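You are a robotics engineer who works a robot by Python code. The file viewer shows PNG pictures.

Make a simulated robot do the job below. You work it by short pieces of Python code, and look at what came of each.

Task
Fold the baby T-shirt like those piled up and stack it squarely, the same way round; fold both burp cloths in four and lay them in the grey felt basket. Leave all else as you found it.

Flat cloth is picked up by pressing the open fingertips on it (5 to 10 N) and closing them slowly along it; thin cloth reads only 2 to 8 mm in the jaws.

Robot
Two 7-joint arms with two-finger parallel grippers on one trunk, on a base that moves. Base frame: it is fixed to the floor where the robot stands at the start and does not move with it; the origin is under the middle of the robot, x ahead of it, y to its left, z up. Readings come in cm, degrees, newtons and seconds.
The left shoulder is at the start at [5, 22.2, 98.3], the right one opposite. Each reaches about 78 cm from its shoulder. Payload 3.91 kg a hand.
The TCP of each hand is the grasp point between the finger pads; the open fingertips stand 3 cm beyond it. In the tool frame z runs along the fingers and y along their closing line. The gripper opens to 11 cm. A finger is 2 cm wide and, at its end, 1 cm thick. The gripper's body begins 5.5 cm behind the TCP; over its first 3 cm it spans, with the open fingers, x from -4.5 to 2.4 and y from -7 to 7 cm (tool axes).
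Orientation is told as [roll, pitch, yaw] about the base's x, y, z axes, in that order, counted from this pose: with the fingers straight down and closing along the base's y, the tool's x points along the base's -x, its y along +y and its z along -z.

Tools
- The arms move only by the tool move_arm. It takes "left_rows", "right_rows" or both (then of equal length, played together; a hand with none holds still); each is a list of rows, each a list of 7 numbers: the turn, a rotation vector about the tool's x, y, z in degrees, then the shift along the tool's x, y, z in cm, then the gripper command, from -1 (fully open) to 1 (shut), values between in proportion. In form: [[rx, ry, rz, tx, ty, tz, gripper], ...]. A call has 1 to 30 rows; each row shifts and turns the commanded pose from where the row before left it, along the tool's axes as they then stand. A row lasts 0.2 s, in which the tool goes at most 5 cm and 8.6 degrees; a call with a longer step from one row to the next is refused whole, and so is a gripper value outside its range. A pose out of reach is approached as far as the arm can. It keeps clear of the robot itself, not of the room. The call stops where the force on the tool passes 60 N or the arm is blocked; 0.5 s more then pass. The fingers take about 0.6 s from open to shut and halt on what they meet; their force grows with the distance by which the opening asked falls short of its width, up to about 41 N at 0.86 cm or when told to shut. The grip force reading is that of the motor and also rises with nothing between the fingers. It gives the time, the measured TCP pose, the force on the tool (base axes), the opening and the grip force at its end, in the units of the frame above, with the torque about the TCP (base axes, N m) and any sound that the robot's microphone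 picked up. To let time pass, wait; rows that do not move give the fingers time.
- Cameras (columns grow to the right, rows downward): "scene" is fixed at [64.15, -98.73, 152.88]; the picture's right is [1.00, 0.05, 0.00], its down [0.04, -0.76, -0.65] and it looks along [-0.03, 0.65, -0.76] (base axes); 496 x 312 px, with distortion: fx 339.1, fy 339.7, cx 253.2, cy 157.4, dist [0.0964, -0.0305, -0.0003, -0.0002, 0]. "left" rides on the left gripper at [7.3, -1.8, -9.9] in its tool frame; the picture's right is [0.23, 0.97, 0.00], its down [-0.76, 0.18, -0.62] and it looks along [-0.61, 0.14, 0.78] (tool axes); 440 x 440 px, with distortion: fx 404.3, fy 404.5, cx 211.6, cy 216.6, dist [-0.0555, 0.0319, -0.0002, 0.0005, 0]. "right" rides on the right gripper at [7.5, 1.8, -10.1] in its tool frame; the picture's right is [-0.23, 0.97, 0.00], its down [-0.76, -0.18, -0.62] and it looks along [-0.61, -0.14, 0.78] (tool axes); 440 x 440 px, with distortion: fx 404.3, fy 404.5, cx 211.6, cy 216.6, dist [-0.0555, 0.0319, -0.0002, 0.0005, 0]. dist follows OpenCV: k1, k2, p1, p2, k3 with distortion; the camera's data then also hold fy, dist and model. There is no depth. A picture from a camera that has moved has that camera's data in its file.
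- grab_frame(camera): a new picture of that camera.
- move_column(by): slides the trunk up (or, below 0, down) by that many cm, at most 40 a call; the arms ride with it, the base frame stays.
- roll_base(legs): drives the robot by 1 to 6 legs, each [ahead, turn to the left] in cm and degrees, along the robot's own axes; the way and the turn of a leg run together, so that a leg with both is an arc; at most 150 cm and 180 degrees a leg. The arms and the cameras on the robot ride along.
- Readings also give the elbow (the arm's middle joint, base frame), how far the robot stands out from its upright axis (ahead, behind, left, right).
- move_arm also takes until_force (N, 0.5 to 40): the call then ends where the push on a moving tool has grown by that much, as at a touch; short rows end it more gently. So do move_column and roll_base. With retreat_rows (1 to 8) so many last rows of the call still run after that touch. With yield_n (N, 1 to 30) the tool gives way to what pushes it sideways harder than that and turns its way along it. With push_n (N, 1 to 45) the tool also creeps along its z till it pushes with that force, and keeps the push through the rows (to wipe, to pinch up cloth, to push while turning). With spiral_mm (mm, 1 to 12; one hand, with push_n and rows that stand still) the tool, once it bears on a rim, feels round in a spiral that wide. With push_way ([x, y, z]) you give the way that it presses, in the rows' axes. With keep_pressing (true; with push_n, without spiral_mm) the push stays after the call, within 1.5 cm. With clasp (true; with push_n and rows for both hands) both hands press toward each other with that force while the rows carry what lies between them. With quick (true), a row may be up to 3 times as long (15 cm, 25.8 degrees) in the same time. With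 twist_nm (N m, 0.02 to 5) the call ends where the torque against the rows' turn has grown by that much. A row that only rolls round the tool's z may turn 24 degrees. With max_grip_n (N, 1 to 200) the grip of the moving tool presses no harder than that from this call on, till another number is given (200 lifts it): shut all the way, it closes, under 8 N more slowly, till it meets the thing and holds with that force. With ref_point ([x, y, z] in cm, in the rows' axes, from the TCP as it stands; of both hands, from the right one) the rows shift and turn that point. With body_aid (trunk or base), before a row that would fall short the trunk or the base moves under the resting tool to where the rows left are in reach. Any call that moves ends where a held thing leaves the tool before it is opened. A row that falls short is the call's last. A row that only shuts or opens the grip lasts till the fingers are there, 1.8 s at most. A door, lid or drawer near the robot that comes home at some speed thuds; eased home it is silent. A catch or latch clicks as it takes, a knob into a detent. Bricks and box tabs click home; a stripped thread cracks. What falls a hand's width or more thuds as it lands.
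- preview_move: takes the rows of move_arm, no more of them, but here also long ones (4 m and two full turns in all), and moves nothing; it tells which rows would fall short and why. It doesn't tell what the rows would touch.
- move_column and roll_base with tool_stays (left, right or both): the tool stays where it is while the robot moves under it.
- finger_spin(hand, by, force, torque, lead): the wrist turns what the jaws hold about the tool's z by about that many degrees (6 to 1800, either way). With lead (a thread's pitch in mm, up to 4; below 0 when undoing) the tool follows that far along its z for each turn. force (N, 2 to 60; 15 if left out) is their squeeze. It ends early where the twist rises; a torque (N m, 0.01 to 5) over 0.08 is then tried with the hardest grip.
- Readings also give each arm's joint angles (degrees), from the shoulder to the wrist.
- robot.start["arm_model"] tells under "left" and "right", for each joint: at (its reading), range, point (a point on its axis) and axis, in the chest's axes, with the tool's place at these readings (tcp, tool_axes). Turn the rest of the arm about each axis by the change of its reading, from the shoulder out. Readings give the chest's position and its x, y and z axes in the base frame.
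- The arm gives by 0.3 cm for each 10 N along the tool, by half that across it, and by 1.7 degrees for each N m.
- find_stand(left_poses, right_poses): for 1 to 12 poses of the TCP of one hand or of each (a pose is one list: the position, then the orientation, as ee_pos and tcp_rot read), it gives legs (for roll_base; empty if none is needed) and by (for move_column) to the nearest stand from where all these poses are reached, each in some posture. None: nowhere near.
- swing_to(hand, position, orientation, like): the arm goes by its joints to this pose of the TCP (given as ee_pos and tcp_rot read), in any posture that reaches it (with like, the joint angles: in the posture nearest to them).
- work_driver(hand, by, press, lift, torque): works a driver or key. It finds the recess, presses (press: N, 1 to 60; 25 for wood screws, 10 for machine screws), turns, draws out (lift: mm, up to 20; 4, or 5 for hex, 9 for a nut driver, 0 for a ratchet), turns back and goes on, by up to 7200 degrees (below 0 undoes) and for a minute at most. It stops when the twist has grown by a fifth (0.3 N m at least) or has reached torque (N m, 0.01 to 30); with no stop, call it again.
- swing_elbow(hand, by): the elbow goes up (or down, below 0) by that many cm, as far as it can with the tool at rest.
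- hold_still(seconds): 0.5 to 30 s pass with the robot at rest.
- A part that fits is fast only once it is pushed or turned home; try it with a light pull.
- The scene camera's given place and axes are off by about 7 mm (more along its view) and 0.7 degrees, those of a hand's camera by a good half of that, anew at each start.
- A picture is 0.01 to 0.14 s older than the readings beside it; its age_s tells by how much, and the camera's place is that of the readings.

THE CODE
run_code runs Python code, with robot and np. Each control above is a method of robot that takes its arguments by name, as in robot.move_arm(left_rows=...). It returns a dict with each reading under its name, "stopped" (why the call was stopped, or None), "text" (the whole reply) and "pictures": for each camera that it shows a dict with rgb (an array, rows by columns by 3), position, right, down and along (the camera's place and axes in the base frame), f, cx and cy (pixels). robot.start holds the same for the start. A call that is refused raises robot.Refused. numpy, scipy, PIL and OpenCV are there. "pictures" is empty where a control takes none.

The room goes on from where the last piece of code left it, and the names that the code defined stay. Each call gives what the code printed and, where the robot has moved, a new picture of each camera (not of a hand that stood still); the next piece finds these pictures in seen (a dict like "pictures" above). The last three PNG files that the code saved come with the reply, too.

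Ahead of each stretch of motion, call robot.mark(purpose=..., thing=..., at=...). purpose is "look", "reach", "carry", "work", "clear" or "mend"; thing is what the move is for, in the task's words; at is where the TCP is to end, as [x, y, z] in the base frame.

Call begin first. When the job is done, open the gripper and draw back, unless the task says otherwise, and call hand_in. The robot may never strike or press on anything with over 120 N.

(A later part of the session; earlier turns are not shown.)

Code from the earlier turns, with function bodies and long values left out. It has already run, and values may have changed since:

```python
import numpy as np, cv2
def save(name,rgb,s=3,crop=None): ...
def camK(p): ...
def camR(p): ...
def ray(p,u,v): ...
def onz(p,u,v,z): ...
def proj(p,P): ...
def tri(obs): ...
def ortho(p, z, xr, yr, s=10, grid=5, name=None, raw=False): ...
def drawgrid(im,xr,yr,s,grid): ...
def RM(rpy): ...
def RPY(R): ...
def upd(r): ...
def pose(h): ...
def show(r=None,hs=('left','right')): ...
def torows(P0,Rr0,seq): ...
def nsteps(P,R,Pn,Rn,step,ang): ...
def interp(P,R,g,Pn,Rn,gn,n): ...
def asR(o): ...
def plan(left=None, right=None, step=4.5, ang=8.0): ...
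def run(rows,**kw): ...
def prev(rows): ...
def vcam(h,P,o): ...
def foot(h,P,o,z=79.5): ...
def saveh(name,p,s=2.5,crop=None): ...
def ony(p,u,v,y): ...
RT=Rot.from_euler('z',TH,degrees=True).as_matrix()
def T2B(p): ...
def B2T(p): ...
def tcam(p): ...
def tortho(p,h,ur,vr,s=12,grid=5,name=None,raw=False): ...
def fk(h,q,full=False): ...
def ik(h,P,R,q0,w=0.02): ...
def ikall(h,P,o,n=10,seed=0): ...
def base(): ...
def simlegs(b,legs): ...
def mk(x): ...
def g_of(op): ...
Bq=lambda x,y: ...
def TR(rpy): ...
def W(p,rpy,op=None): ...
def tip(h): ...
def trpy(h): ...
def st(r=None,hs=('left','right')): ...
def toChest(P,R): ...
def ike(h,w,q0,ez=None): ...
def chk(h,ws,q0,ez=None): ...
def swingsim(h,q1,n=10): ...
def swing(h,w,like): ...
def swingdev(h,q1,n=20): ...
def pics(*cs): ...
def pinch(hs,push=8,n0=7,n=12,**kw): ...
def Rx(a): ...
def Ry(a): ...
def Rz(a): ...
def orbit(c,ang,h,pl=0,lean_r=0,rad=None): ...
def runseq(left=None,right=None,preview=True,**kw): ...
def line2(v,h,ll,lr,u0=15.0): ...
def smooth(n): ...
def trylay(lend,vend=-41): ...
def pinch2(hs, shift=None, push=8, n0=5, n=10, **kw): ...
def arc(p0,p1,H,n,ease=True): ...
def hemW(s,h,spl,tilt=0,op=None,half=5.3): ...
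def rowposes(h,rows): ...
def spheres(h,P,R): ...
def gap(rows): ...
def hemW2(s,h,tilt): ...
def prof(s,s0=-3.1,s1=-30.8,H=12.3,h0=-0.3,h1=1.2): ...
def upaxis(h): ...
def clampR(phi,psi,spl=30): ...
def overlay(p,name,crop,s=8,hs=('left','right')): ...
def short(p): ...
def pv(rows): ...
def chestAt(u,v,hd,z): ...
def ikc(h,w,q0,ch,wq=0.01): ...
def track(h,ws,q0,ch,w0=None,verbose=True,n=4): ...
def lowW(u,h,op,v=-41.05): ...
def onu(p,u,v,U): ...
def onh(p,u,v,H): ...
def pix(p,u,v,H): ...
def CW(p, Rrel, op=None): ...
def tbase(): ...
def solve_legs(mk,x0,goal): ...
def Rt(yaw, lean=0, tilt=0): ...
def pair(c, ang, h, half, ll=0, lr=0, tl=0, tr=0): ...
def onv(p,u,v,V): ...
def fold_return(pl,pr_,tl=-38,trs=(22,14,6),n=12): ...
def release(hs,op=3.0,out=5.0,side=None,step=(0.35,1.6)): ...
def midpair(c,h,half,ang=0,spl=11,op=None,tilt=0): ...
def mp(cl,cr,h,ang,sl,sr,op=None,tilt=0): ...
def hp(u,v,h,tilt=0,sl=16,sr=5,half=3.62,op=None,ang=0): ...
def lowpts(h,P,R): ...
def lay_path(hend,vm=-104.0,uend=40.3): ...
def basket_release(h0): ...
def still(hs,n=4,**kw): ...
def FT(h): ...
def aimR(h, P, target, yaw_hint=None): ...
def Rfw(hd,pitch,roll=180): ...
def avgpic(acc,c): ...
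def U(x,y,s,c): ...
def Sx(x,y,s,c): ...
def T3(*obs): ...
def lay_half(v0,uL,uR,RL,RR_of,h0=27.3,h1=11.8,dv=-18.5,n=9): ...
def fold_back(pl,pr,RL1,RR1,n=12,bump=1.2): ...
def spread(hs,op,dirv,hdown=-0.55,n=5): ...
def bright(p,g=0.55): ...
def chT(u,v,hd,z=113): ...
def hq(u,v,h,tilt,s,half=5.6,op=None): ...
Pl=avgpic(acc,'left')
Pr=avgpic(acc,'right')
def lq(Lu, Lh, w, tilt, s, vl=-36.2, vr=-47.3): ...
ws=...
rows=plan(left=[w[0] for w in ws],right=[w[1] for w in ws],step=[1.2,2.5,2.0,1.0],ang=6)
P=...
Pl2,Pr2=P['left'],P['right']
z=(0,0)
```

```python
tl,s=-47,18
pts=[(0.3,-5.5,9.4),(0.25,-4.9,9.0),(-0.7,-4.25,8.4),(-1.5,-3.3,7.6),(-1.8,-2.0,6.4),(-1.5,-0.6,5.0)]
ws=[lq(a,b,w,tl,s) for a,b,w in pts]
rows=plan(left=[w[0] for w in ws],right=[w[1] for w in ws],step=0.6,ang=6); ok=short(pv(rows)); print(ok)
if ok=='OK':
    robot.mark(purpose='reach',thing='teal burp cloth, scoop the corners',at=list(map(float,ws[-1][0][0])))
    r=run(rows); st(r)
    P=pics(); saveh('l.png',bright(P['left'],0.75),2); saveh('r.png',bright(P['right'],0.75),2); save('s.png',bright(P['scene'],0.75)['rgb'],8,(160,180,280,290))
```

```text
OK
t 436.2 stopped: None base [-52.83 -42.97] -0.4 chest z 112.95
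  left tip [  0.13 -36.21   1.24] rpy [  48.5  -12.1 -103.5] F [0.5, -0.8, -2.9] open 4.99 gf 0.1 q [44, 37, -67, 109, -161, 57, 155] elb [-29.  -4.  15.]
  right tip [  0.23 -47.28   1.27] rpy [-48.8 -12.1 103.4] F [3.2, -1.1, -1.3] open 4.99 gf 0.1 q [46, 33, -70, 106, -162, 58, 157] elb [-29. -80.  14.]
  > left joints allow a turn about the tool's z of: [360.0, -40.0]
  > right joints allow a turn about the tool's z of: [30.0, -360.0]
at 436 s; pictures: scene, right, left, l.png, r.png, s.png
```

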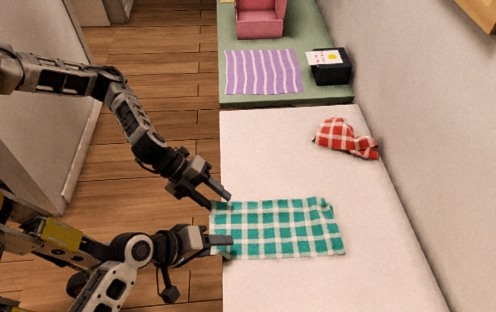

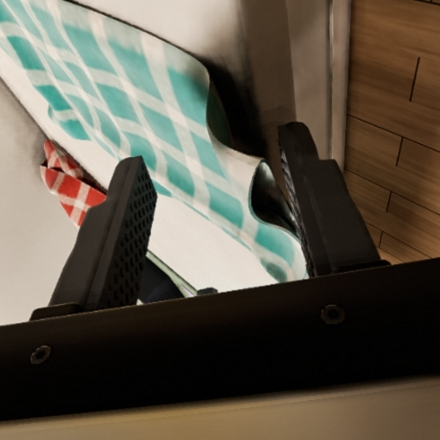

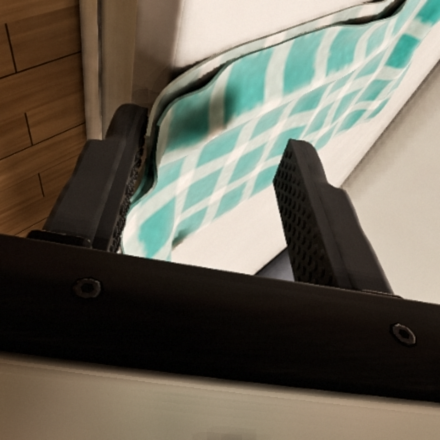

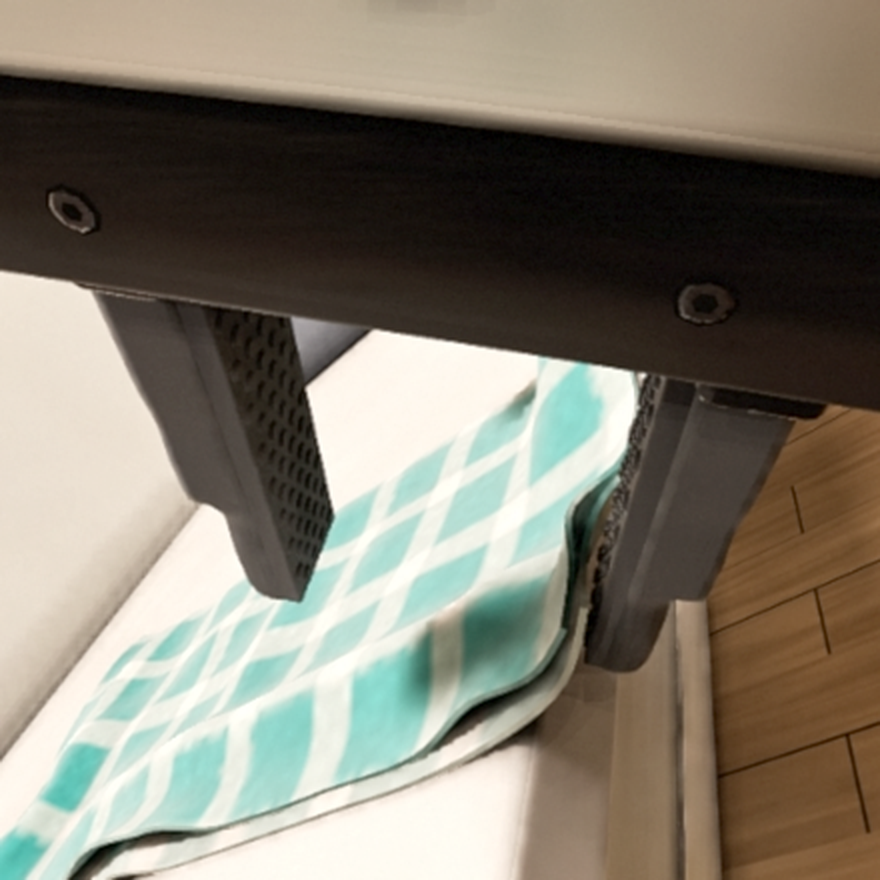

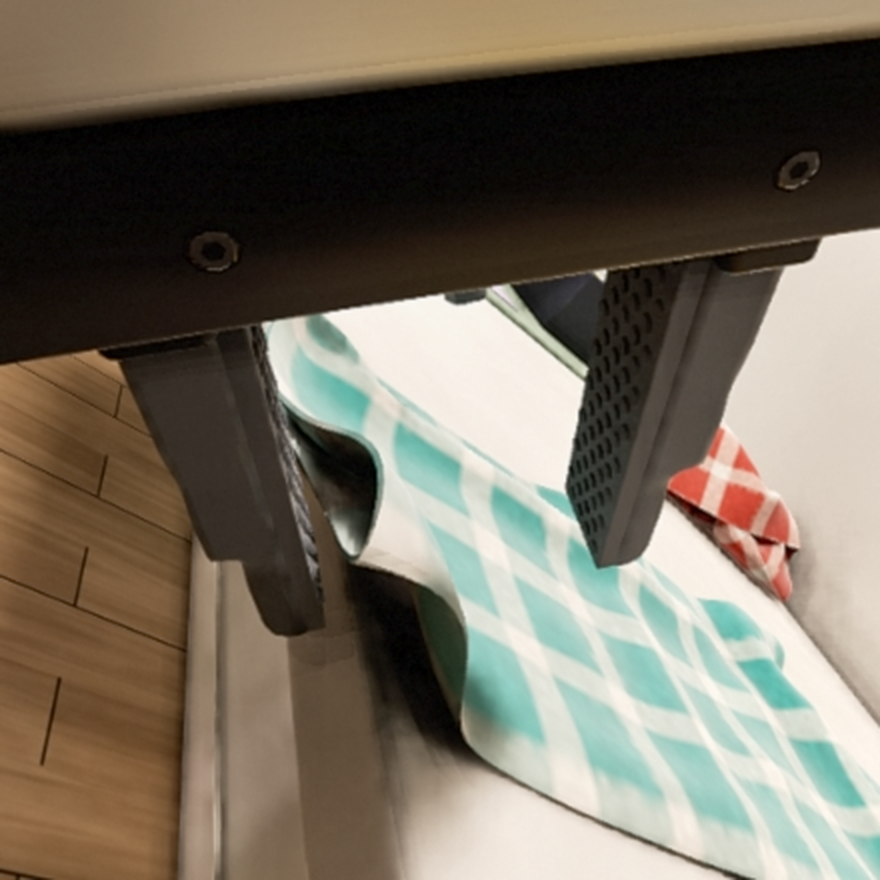

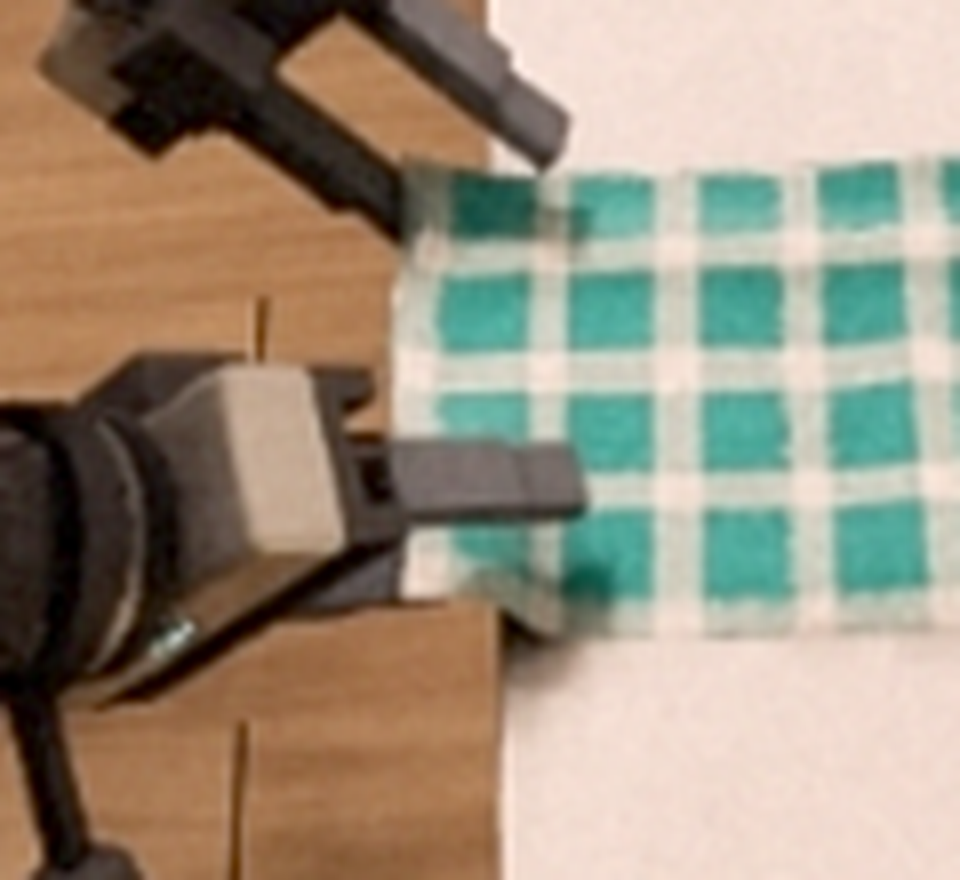

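```python
pts=[(-0.95,-1.0,3.8),(-0.9,-1.0,1.4)]
ws=[lq(a,b,w,tl,s) for a,b,w in pts]
rows=plan(left=[w[0] for w in ws],right=[w[1] for w in ws],step=0.4,ang=6); ok=short(pv(rows)); print(ok)
if ok=='OK':
    robot.mark(purpose='work',thing='teal burp cloth, clamp both corners',at=list(map(float,ws[-1][0][0])))
    r=run(rows)
    r=run({'left_rows':[[0,0,0,0,0,0,1.]],'right_rows':[[0,0,0,0,0,0,1.]]}); st(r)
    P=pics(); saveh('l.png',bright(P['left'],0.75),2); saveh('r.png',bright(P['right'],0.75),2)
```

```text
OK
t 439.2 stopped: None base [-52.82 -42.97] -0.4 chest z 112.98
  left tip [ -0.39 -36.2   -0.34] rpy [  48.8  -12.1 -103.5] F [0.9, -0.1, -1.1] open 0.27 gf 40.7 q [42, 37, -67, 108, -164, 56, 156] elb [-30.  -4.  14.]
  right tip [ -0.41 -47.31  -0.44] rpy [-48.3 -11.8 103.3] F [2.5, 0.1, -1.4] open 0.94 gf 39.9 q [51, 34, -78, 106, -164, 56, 164] elb [-28. -80.  16.]
  > left joints allow a turn about the tool's z of: [350.0, -30.0]
  > right joints allow a turn about the tool's z of: [20.0, -360.0]
at 439 s; pictures: scene, right, left, l.png, r.png
```

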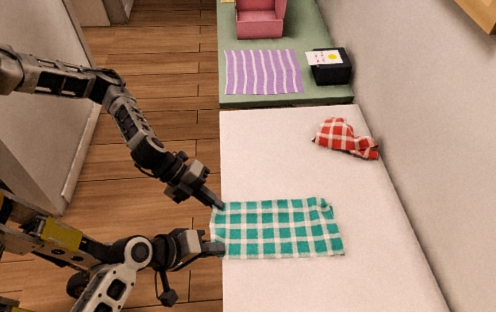

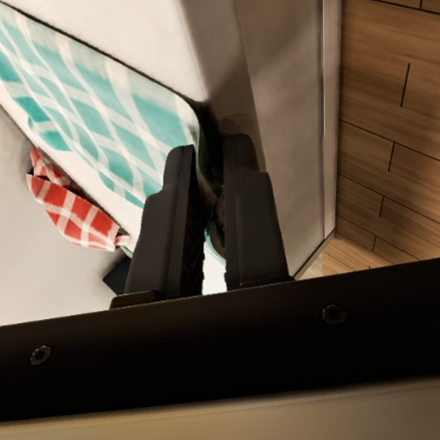

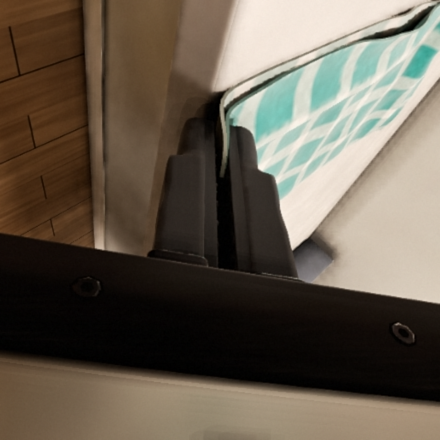

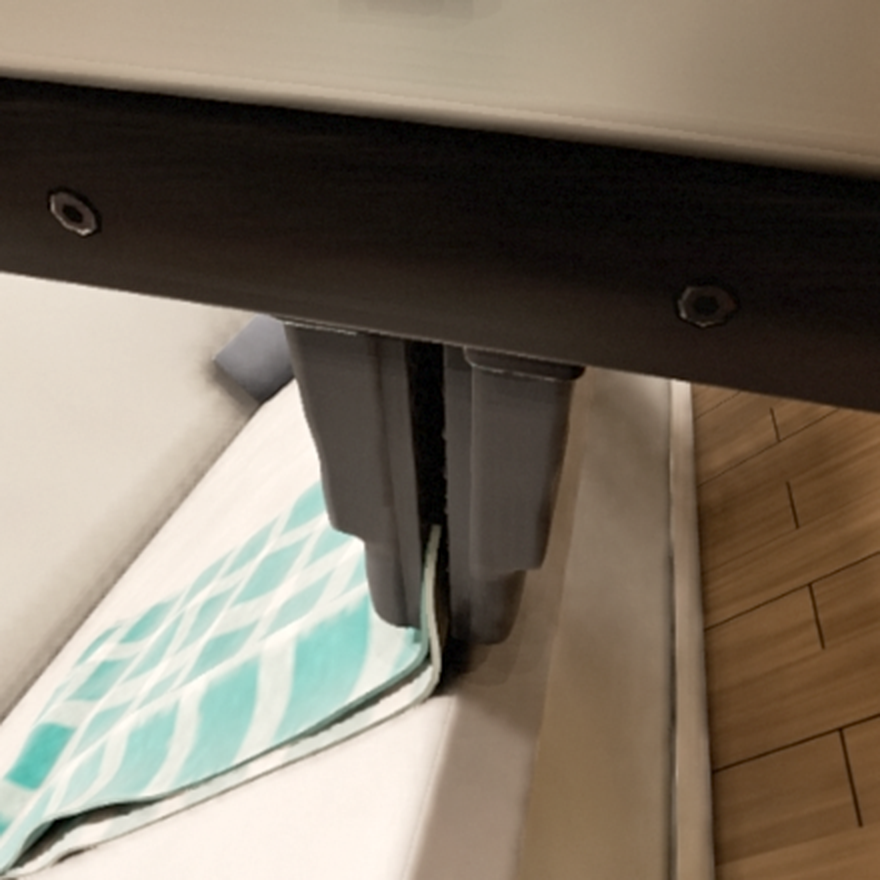

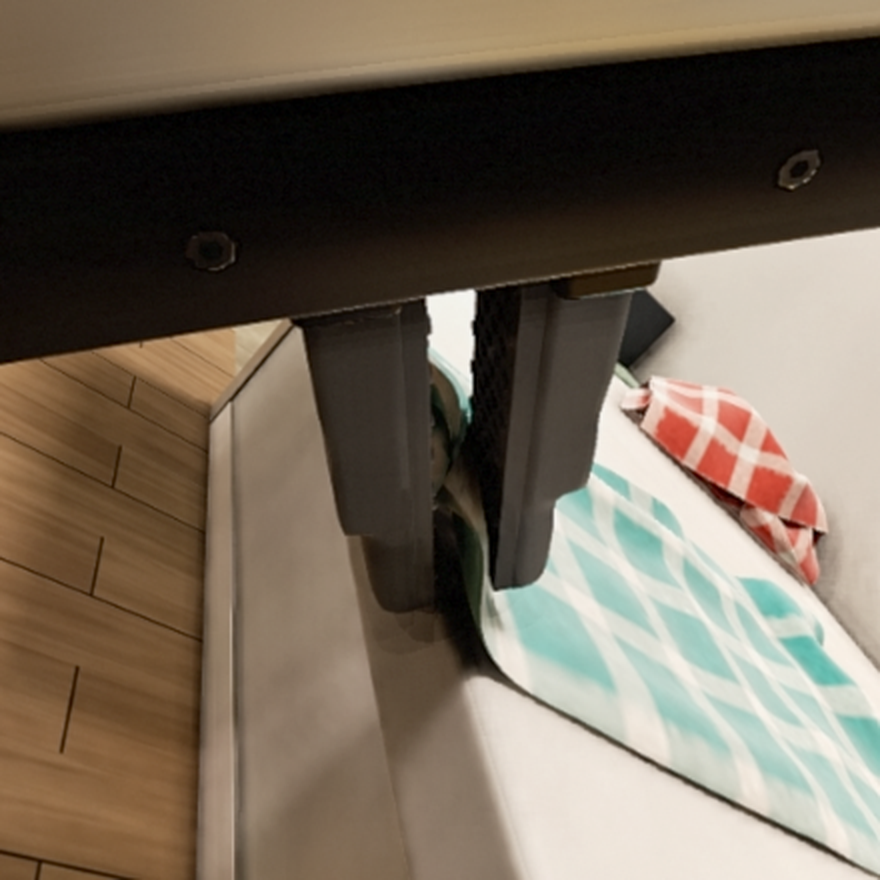

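```python
vm=-41.75
ws=[hq(0.2,vm,3,-44,17),hq(2.5,vm,12,-36,13),hq(5.5,vm,24,-26,9),hq(6.5,vm,33,-22,8),hq(5,vm,41,-20,8)]
rows=plan(left=[w[0] for w in ws],right=[w[1] for w in ws],step=[1.2,2.4,3,2.5,2.2],ang=6); ok=short(pv(rows)); g,w=gap(rows); print(ok)
if ok=='OK' and g>0.8:
    robot.mark(purpose='carry',thing='teal burp cloth',at=list(map(float,ws[-1][0][0])))
    r=run(rows); st(r)
    P=pics(); saveh('l.png',P['left'],2); saveh('r.png',P['right'],2); save('s.png',bright(P['scene'],0.75)['rgb'],5,(140,80,340,300))
```

```text
hand gap 4.5 (row 22), wall 34.5
OK
t 444.2 stopped: None base [-52.82 -42.97] -0.4 chest z 113.04
  left tip [  5.25 -36.16  40.79] rpy [ 19.8  -7.4 -92.6] F [0.7, 0.5, -2.3] open 0.27 gf 40.7 q [111, 6, -58, 46, -106, 109, 128] elb [-20. -19.  44.]
  right tip [  5.05 -47.45  40.98] rpy [-20.3  -7.8  92.9] F [0.6, 0.7, -1.9] open 0.94 gf 38.8 q [112, 3, -58, 43, -106, 107, 128] elb [-21. -65.  44.]
  > left joints allow a turn about the tool's z of: [300.0, -40.0]
  > right joints allow a turn about the tool's z of: [40.0, -300.0]
at 444 s; pictures: scene, right, left, l.png, r.png, s.png
```

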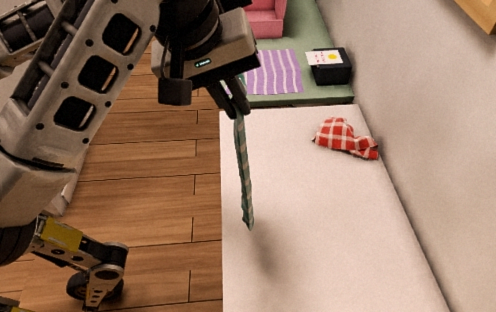

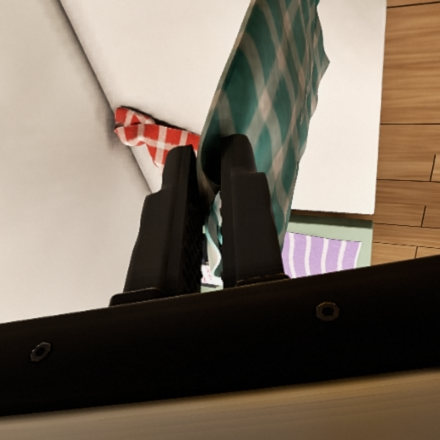

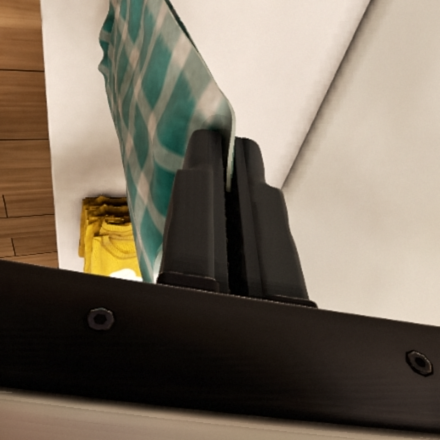

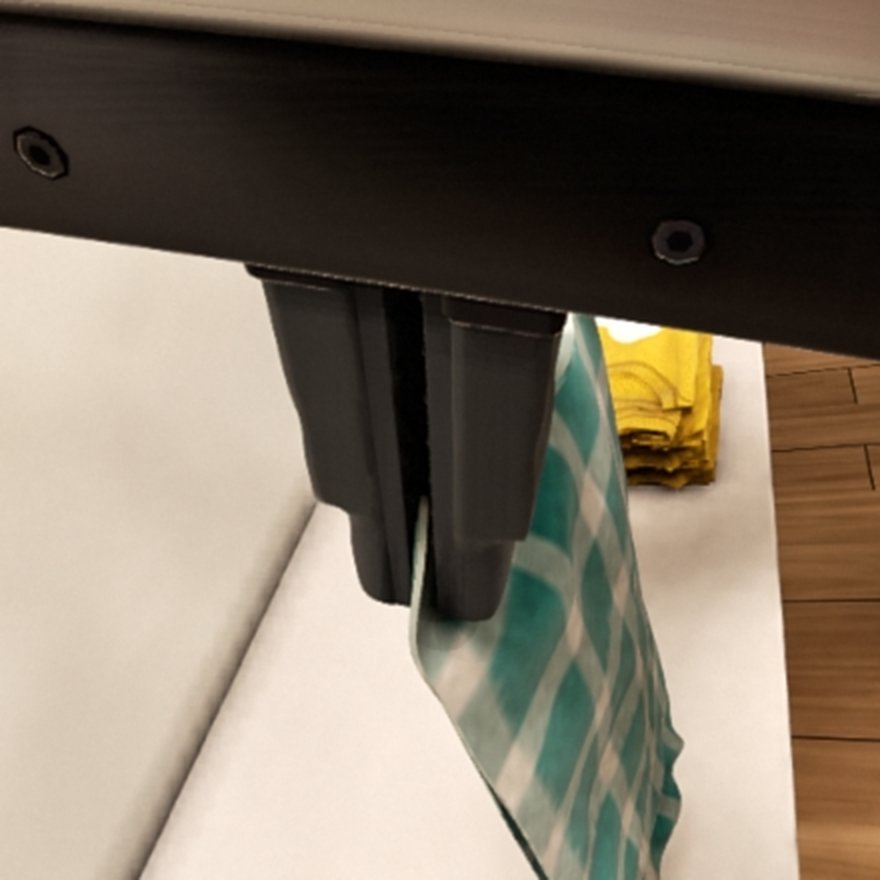

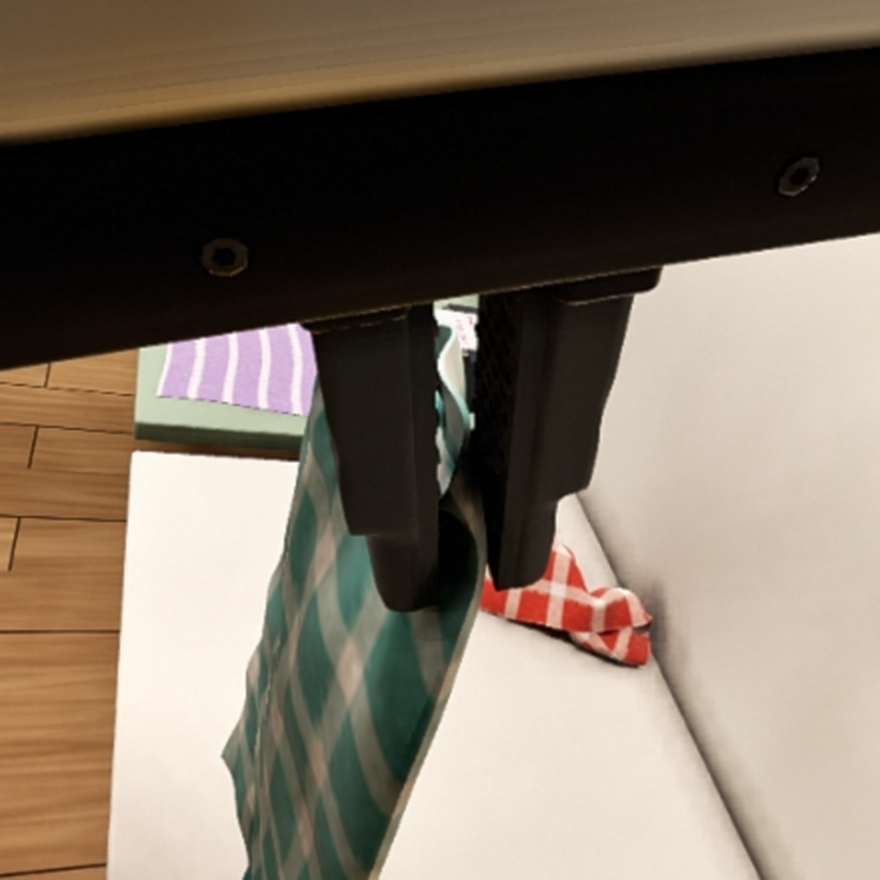

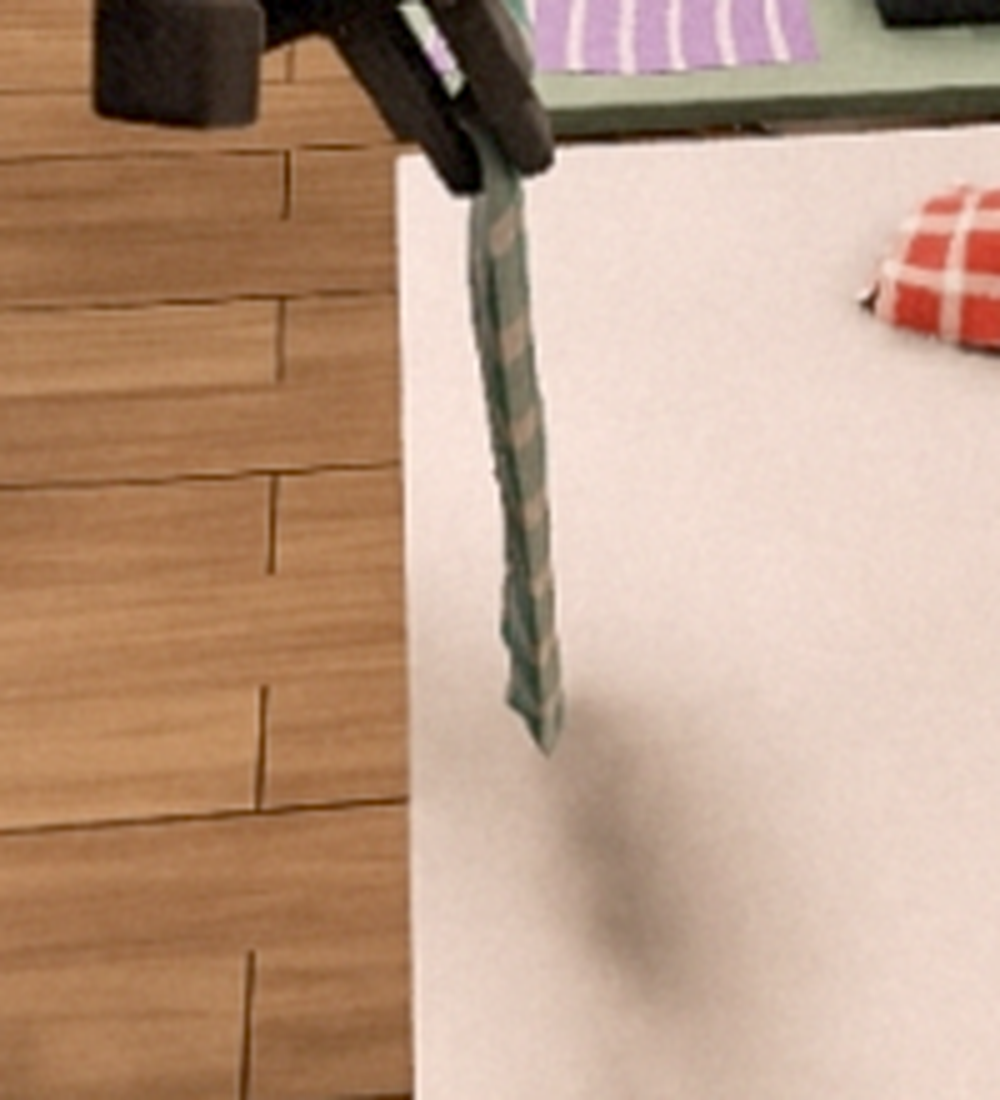

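```python
legs=solve_legs(lambda x:[[18,x[0]],[x[1],0],[12,x[2]]],[-80,40,80],[-25,-102.6,0])
robot.mark(purpose='carry',thing='teal burp cloth to the grey felt basket',at=list(map(float,W([33,-96.5,41],Rt(270))[0])))
r=upd(robot.roll_base(legs=legs)); st(r)
P=pics(); saveh('l.png',P['left'],2); saveh('r.png',P['right'],2)
```

```text
[[18.0, -80.3], [42.3, 0.0], [12.0, 80.7]] 
 [[ -40.23  -53.74  -80.7 ]
 [ -33.4   -95.48  -80.7 ]
 [ -24.99 -102.63    0.  ]]
t 454.1 stopped: None base [ -25.27 -102.6 ] 0.3 chest z 113.04
  left tip [ 32.66 -95.3   40.78] rpy [ 19.8  -7.5 -91.7] F [-1.0, -1.9, -0.7] open 0.27 gf 41.3 q [111, 6, -58, 46, -106, 109, 128] elb [  7. -79.  44.]
  right tip [  32.61 -106.58   40.98] rpy [-20.2  -7.6  93.7] F [-0.2, 0.8, -0.4] open 0.35 gf 14.1 q [112, 2, -58, 42, -106, 107, 128] elb [   7. -124.   44.]
at 454 s; pictures: scene, right, left, l.png, r.png
```

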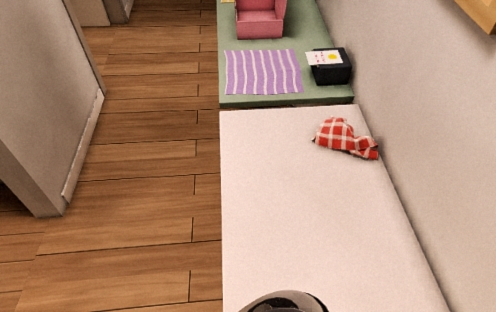

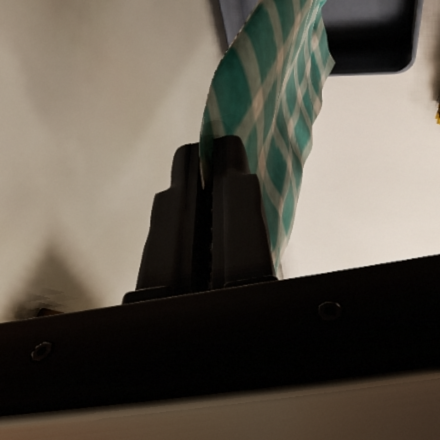

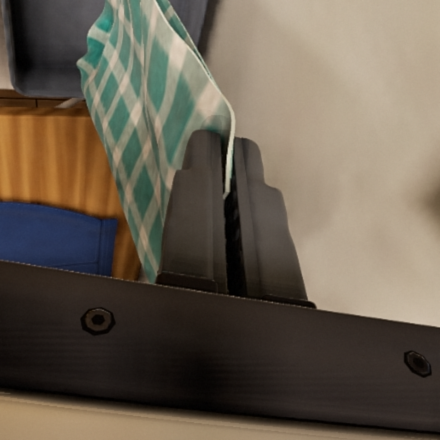

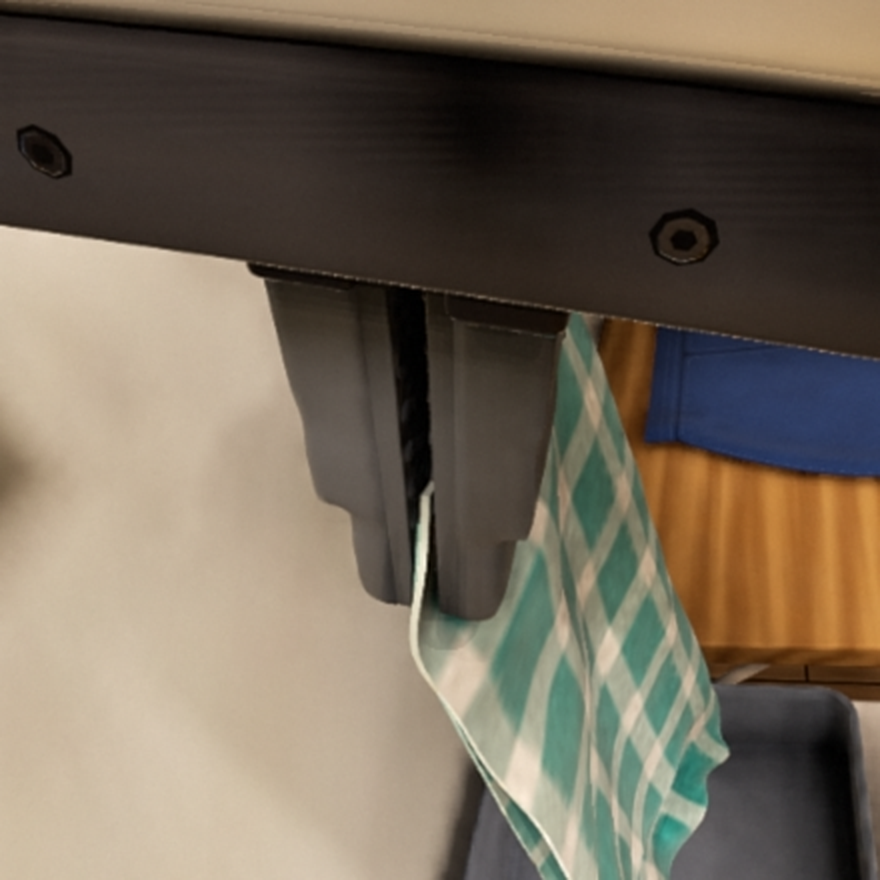

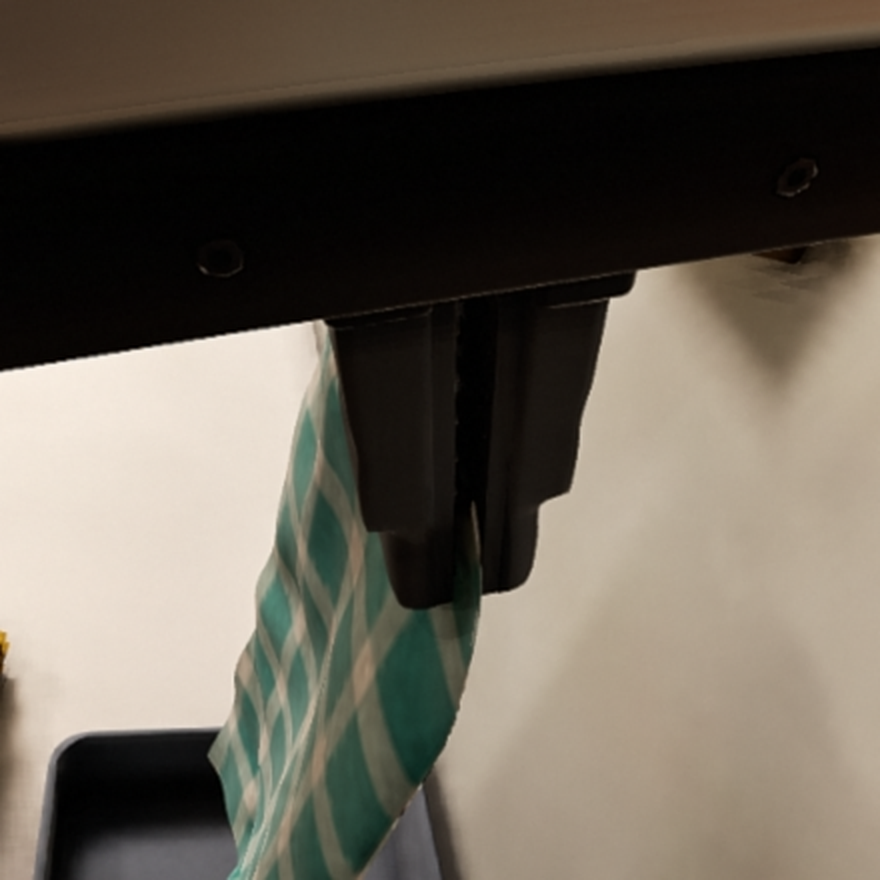

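```python
acc=[pics('left','right') for _ in range(8)]; Pl=avgpic(acc,'left');Pr=avgpic(acc,'right')
tortho(bright(Pl,0.7),6.3,(20,48),(-120,-84),22,2,'o1.png'); tortho(bright(Pr,0.6),6.3,(20,48),(-120,-84),22,2,'o2.png')
im=np.hstack([np.asarray(bright(Pl,0.7)['rgb'])[0:200,0:260],np.asarray(bright(Pr,0.6)['rgb'])[0:200,180:440]]); save('b.png',im,2.6)
```

```text
at 455 s; pictures: o1.png, o2.png, b.png
```

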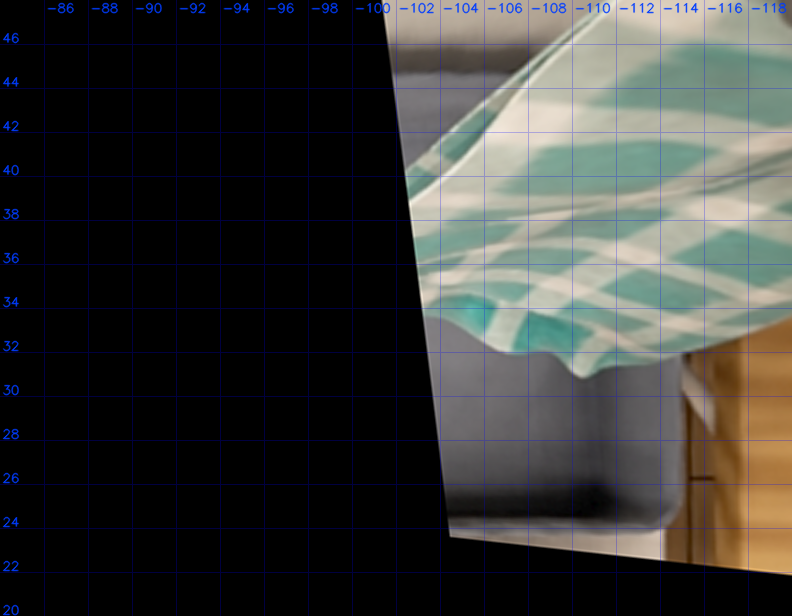

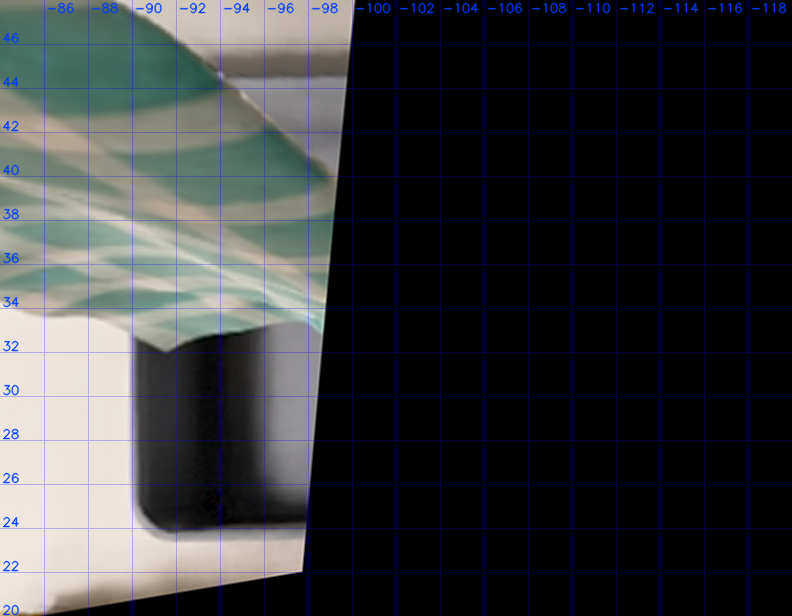

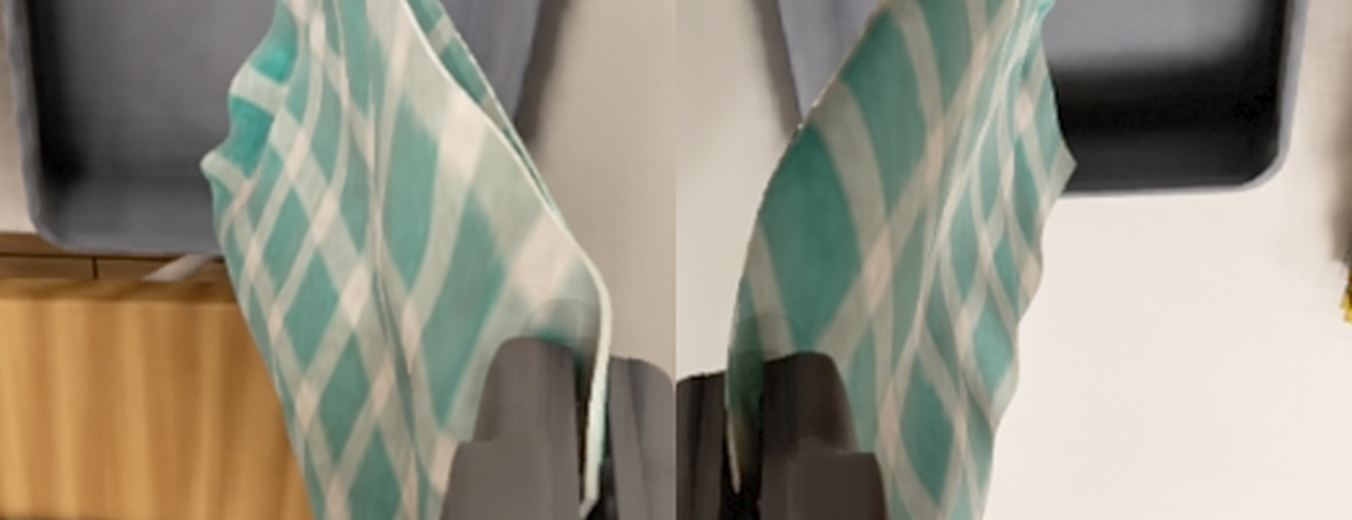

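```python
vb=-102.4
def path_pts(P0,pts,stepf):
    # smooth spline through (u,h,tilt) points, sampled by arc length
    from scipy.interpolate import PchipInterpolator as PI
    A=np.array([P0]+pts,float); d=np.r_[0,np.cumsum(np.linalg.norm(np.diff(A[:,:2],axis=0),axis=1))]
    f=PI(d,A); out=[];x=0
    while x<d[-1]-1e-6:
        x=min(d[-1],x+stepf(x/d[-1])); out.append(f(x))
    return out
def lay_in_basket(u0,floor,L,vb,uend=41.0,s=8):
    tl_,tr_=tip('left'),tip('right'); ht=floor+L; v0=(tl_[1]+tr_[1])/2
    pts=[(u0+1.2,ht+5.5,-18),(u0,ht+2.0,-16),(u0+0.6,ht+0.3,-16),(u0+3,ht-1.6,-18),(u0+6,ht-4.6,-21),(u0+9.5,ht-8.6,-25),(uend,ht-14.0,-30)]
    Q=path_pts(((tl_[0]+tr_[0])/2,(tl_[2]+tr_[2])/2,-20),pts,lambda x:np.interp(x,[0,0.12,0.3,0.42,0.55,0.85,1],[0.7,1.6,1.3,1.2,2.0,2.0,1.0]))
    n1=sum(q[1]>ht+3 for q in Q)
    return [hq(q[0],v0+(vb-v0)*min(1,(i+1)/n1),q[1],q[2],s) for i,q in enumerate(Q)]
ws=lay_in_basket(27.4,-0.35,28.7,vb); print(len(ws))
rows={h+'_rows':torows(*pose(h),[(w[i][0],w[i][1],1.) for w in ws]) for i,h in enumerate(('left','right'))}
g,w=gap(rows); ok=short(pv(rows)); print(ok)
if ok=='OK' and w>0.8 and g>0.8:
    robot.mark(purpose='carry',thing='teal burp cloth, lower half into the basket',at=list(map(float,ws[-1][0][0])))
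    r=run(rows); st(r)
    P=pics('left','right'); saveh('l.png',bright(P['left'],0.75),2); saveh('r.png',bright(P['right'],0.65),2)
```

```text
23
hand gap 4.5 (row 2), wall 1.6
OK
t 460.3 stopped: None base [ -25.26 -102.6 ] 0.3 chest z 113.05
  left tip [ 40.98 -96.79  14.36] rpy [ 30.1  -7.  -93.8] F [-1.9, -0.8, -0.9] open 0.27 gf 41.2 q [85, 15, -77, 62, -116, 71, 136] elb [  9. -75.  30.]
  right tip [  40.92 -108.1    14.31] rpy [-30.1  -6.8  94.1] F [0.6, 0.1, -1.7] open 0.35 gf 15.1 q [85, 15, -78, 63, -116, 71, 136] elb [   9. -131.   30.]
  > left joints allow a turn about the tool's z of: [310.0, -40.0]
  > right joints allow a turn about the tool's z of: [40.0, -310.0]
at 460 s; pictures: scene, right, left, l.png, r.png
```

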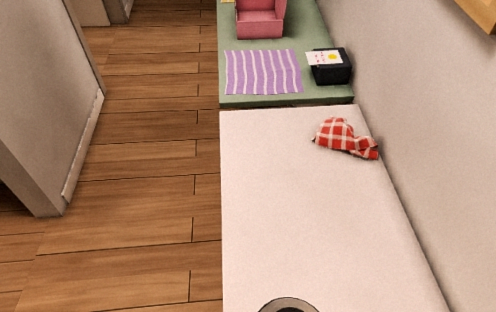

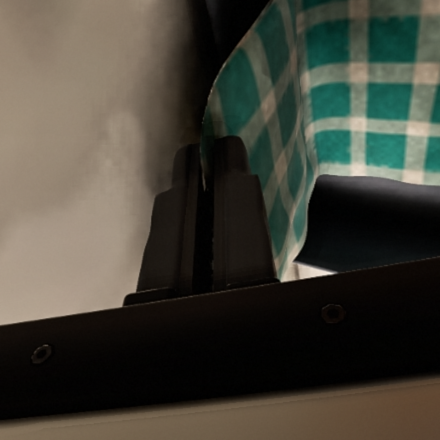

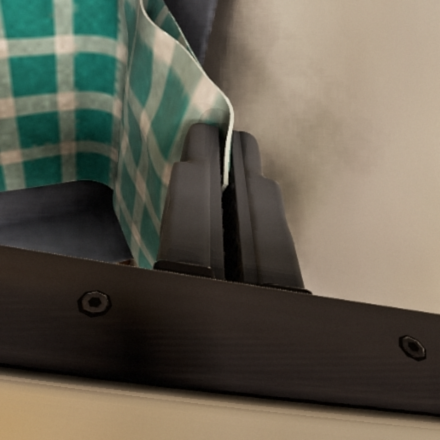

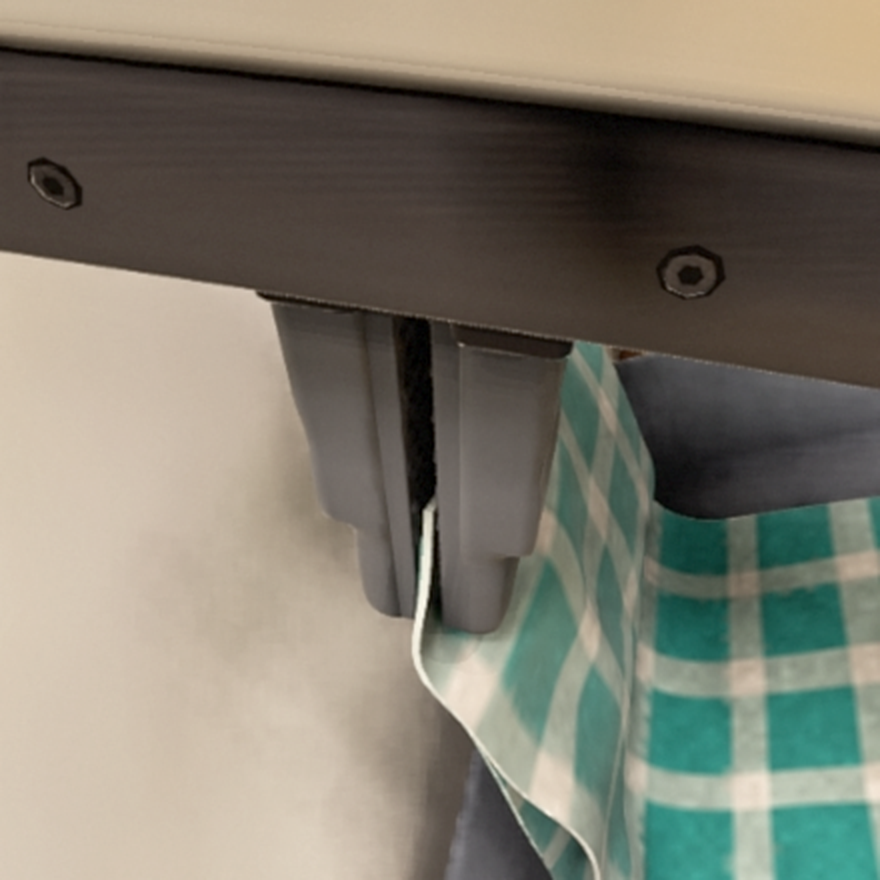

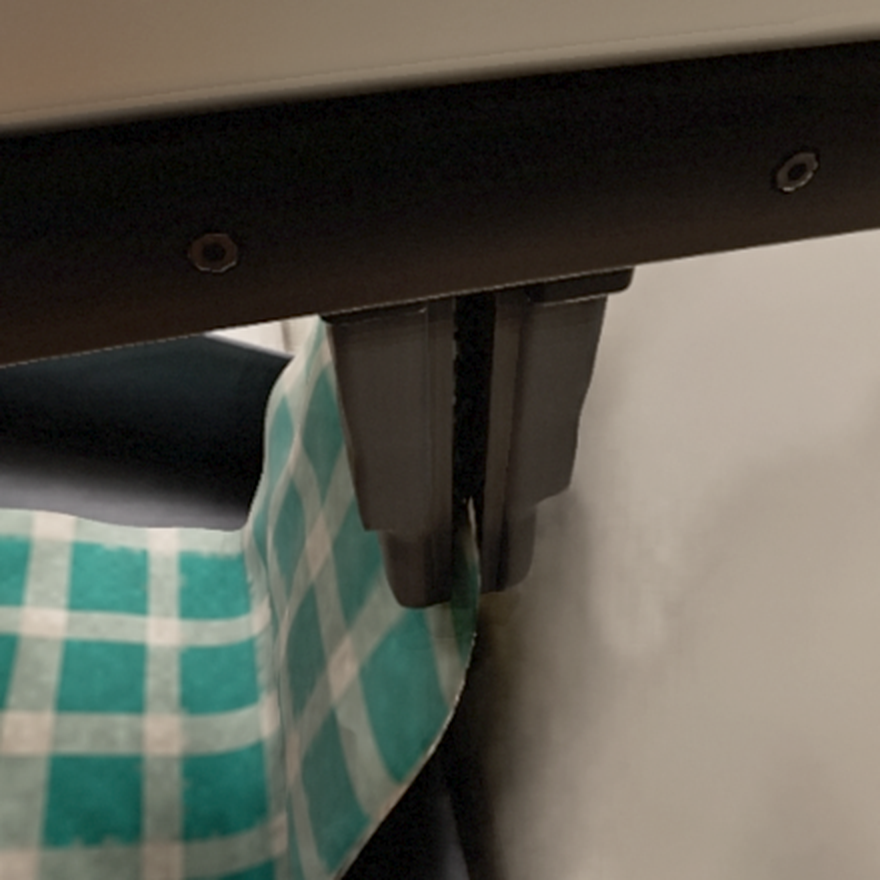

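```python
tortho(bright(P['left'],0.75),-0.1,(24,46),(-116,-90),30,2,'o1.png'); tortho(bright(P['right'],0.65),-0.1,(24,46),(-116,-90),30,2,'o2.png')
```

```text
at 460 s; pictures: o1.png, o2.png
```

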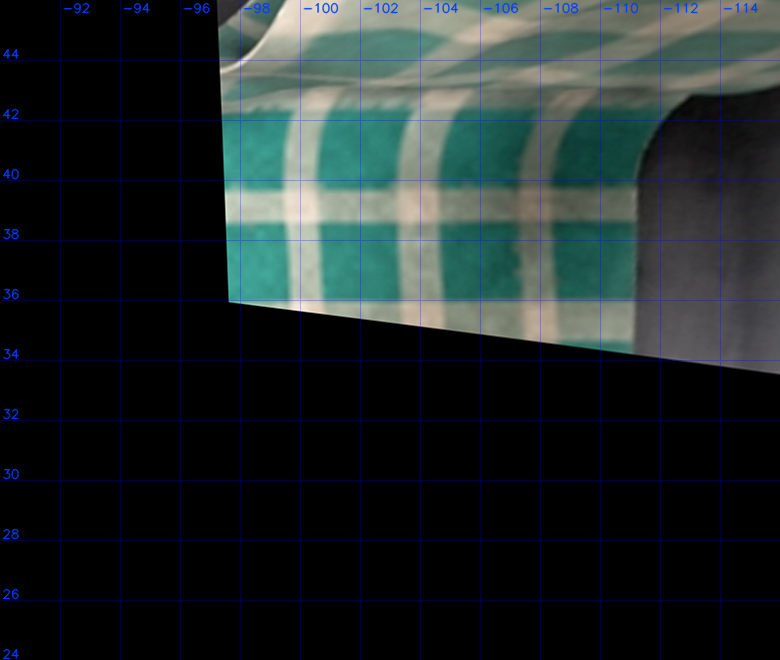

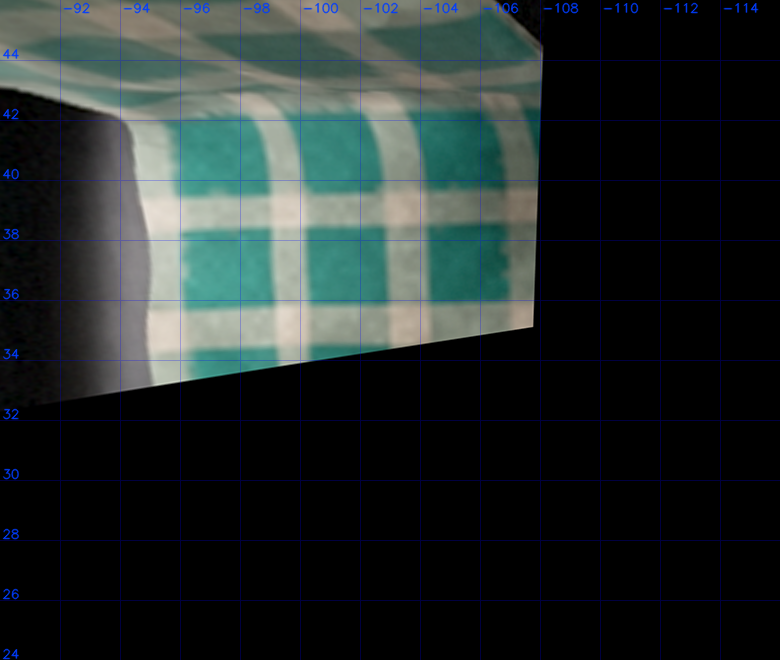

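```python
def fold_in_basket(uf,hf,vb,s=8,tf=-18):
    tl_,tr_=tip('left'),tip('right'); v0=(tl_[1]+tr_[1])/2; u0=(tl_[0]+tr_[0])/2; h0=(tl_[2]+tr_[2])/2; out=[]
    for x in 0.5*smooth(11)+0.5*np.arange(1,12)/11:
        b=0.9*np.sin(np.pi*x)
        out.append(hq(u0+(uf-u0)*x-0.5*b,v0+(vb-v0)*x,h0+(hf-h0)*x+b,-30+(tf+30)*x,s))
    return out
ws=fold_in_basket(31.6,3.4,-102.9)
rows={h+'_rows':torows(*pose(h),[(w[i][0],w[i][1],1.) for w in ws]) for i,h in enumerate(('left','right'))}
g,w=gap(rows); ok=short(pv(rows)); print(ok)
if ok=='OK' and w>0.8 and g>0.8:
    robot.mark(purpose='work',thing='teal burp cloth, second fold',at=list(map(float,ws[-1][0][0])))
    r=run(rows); st(r)
    P=pics('left','right'); saveh('l.png',bright(P['left'],0.75),2); saveh('r.png',bright(P['right'],0.65),2)
```

```text
hand gap 4.5 (row 7), wall 2.1
OK
t 463.0 stopped: None base [ -25.26 -102.6 ] 0.3 chest z 113.05
  left tip [ 31.62 -97.18   3.35] rpy [ 18.2  -7.5 -92.5] F [1.3, 0.5, -1.7] open 0.27 gf 40.9 q [74, 21, -80, 78, -116, 74, 146] elb [  7. -71.  24.]
  right tip [  31.6  -108.41    3.36] rpy [-18.5  -7.5  92.3] F [0.5, 0.5, -0.1] open 0.35 gf 14.9 q [74, 23, -81, 80, -116, 74, 147] elb [   7. -134.   24.]
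  > left joints allow a turn about the tool's z of: [320.0, -30.0]
  > right joints allow a turn about the tool's z of: [30.0, -320.0]
at 463 s; pictures: scene, right, left, l.png, r.png
```

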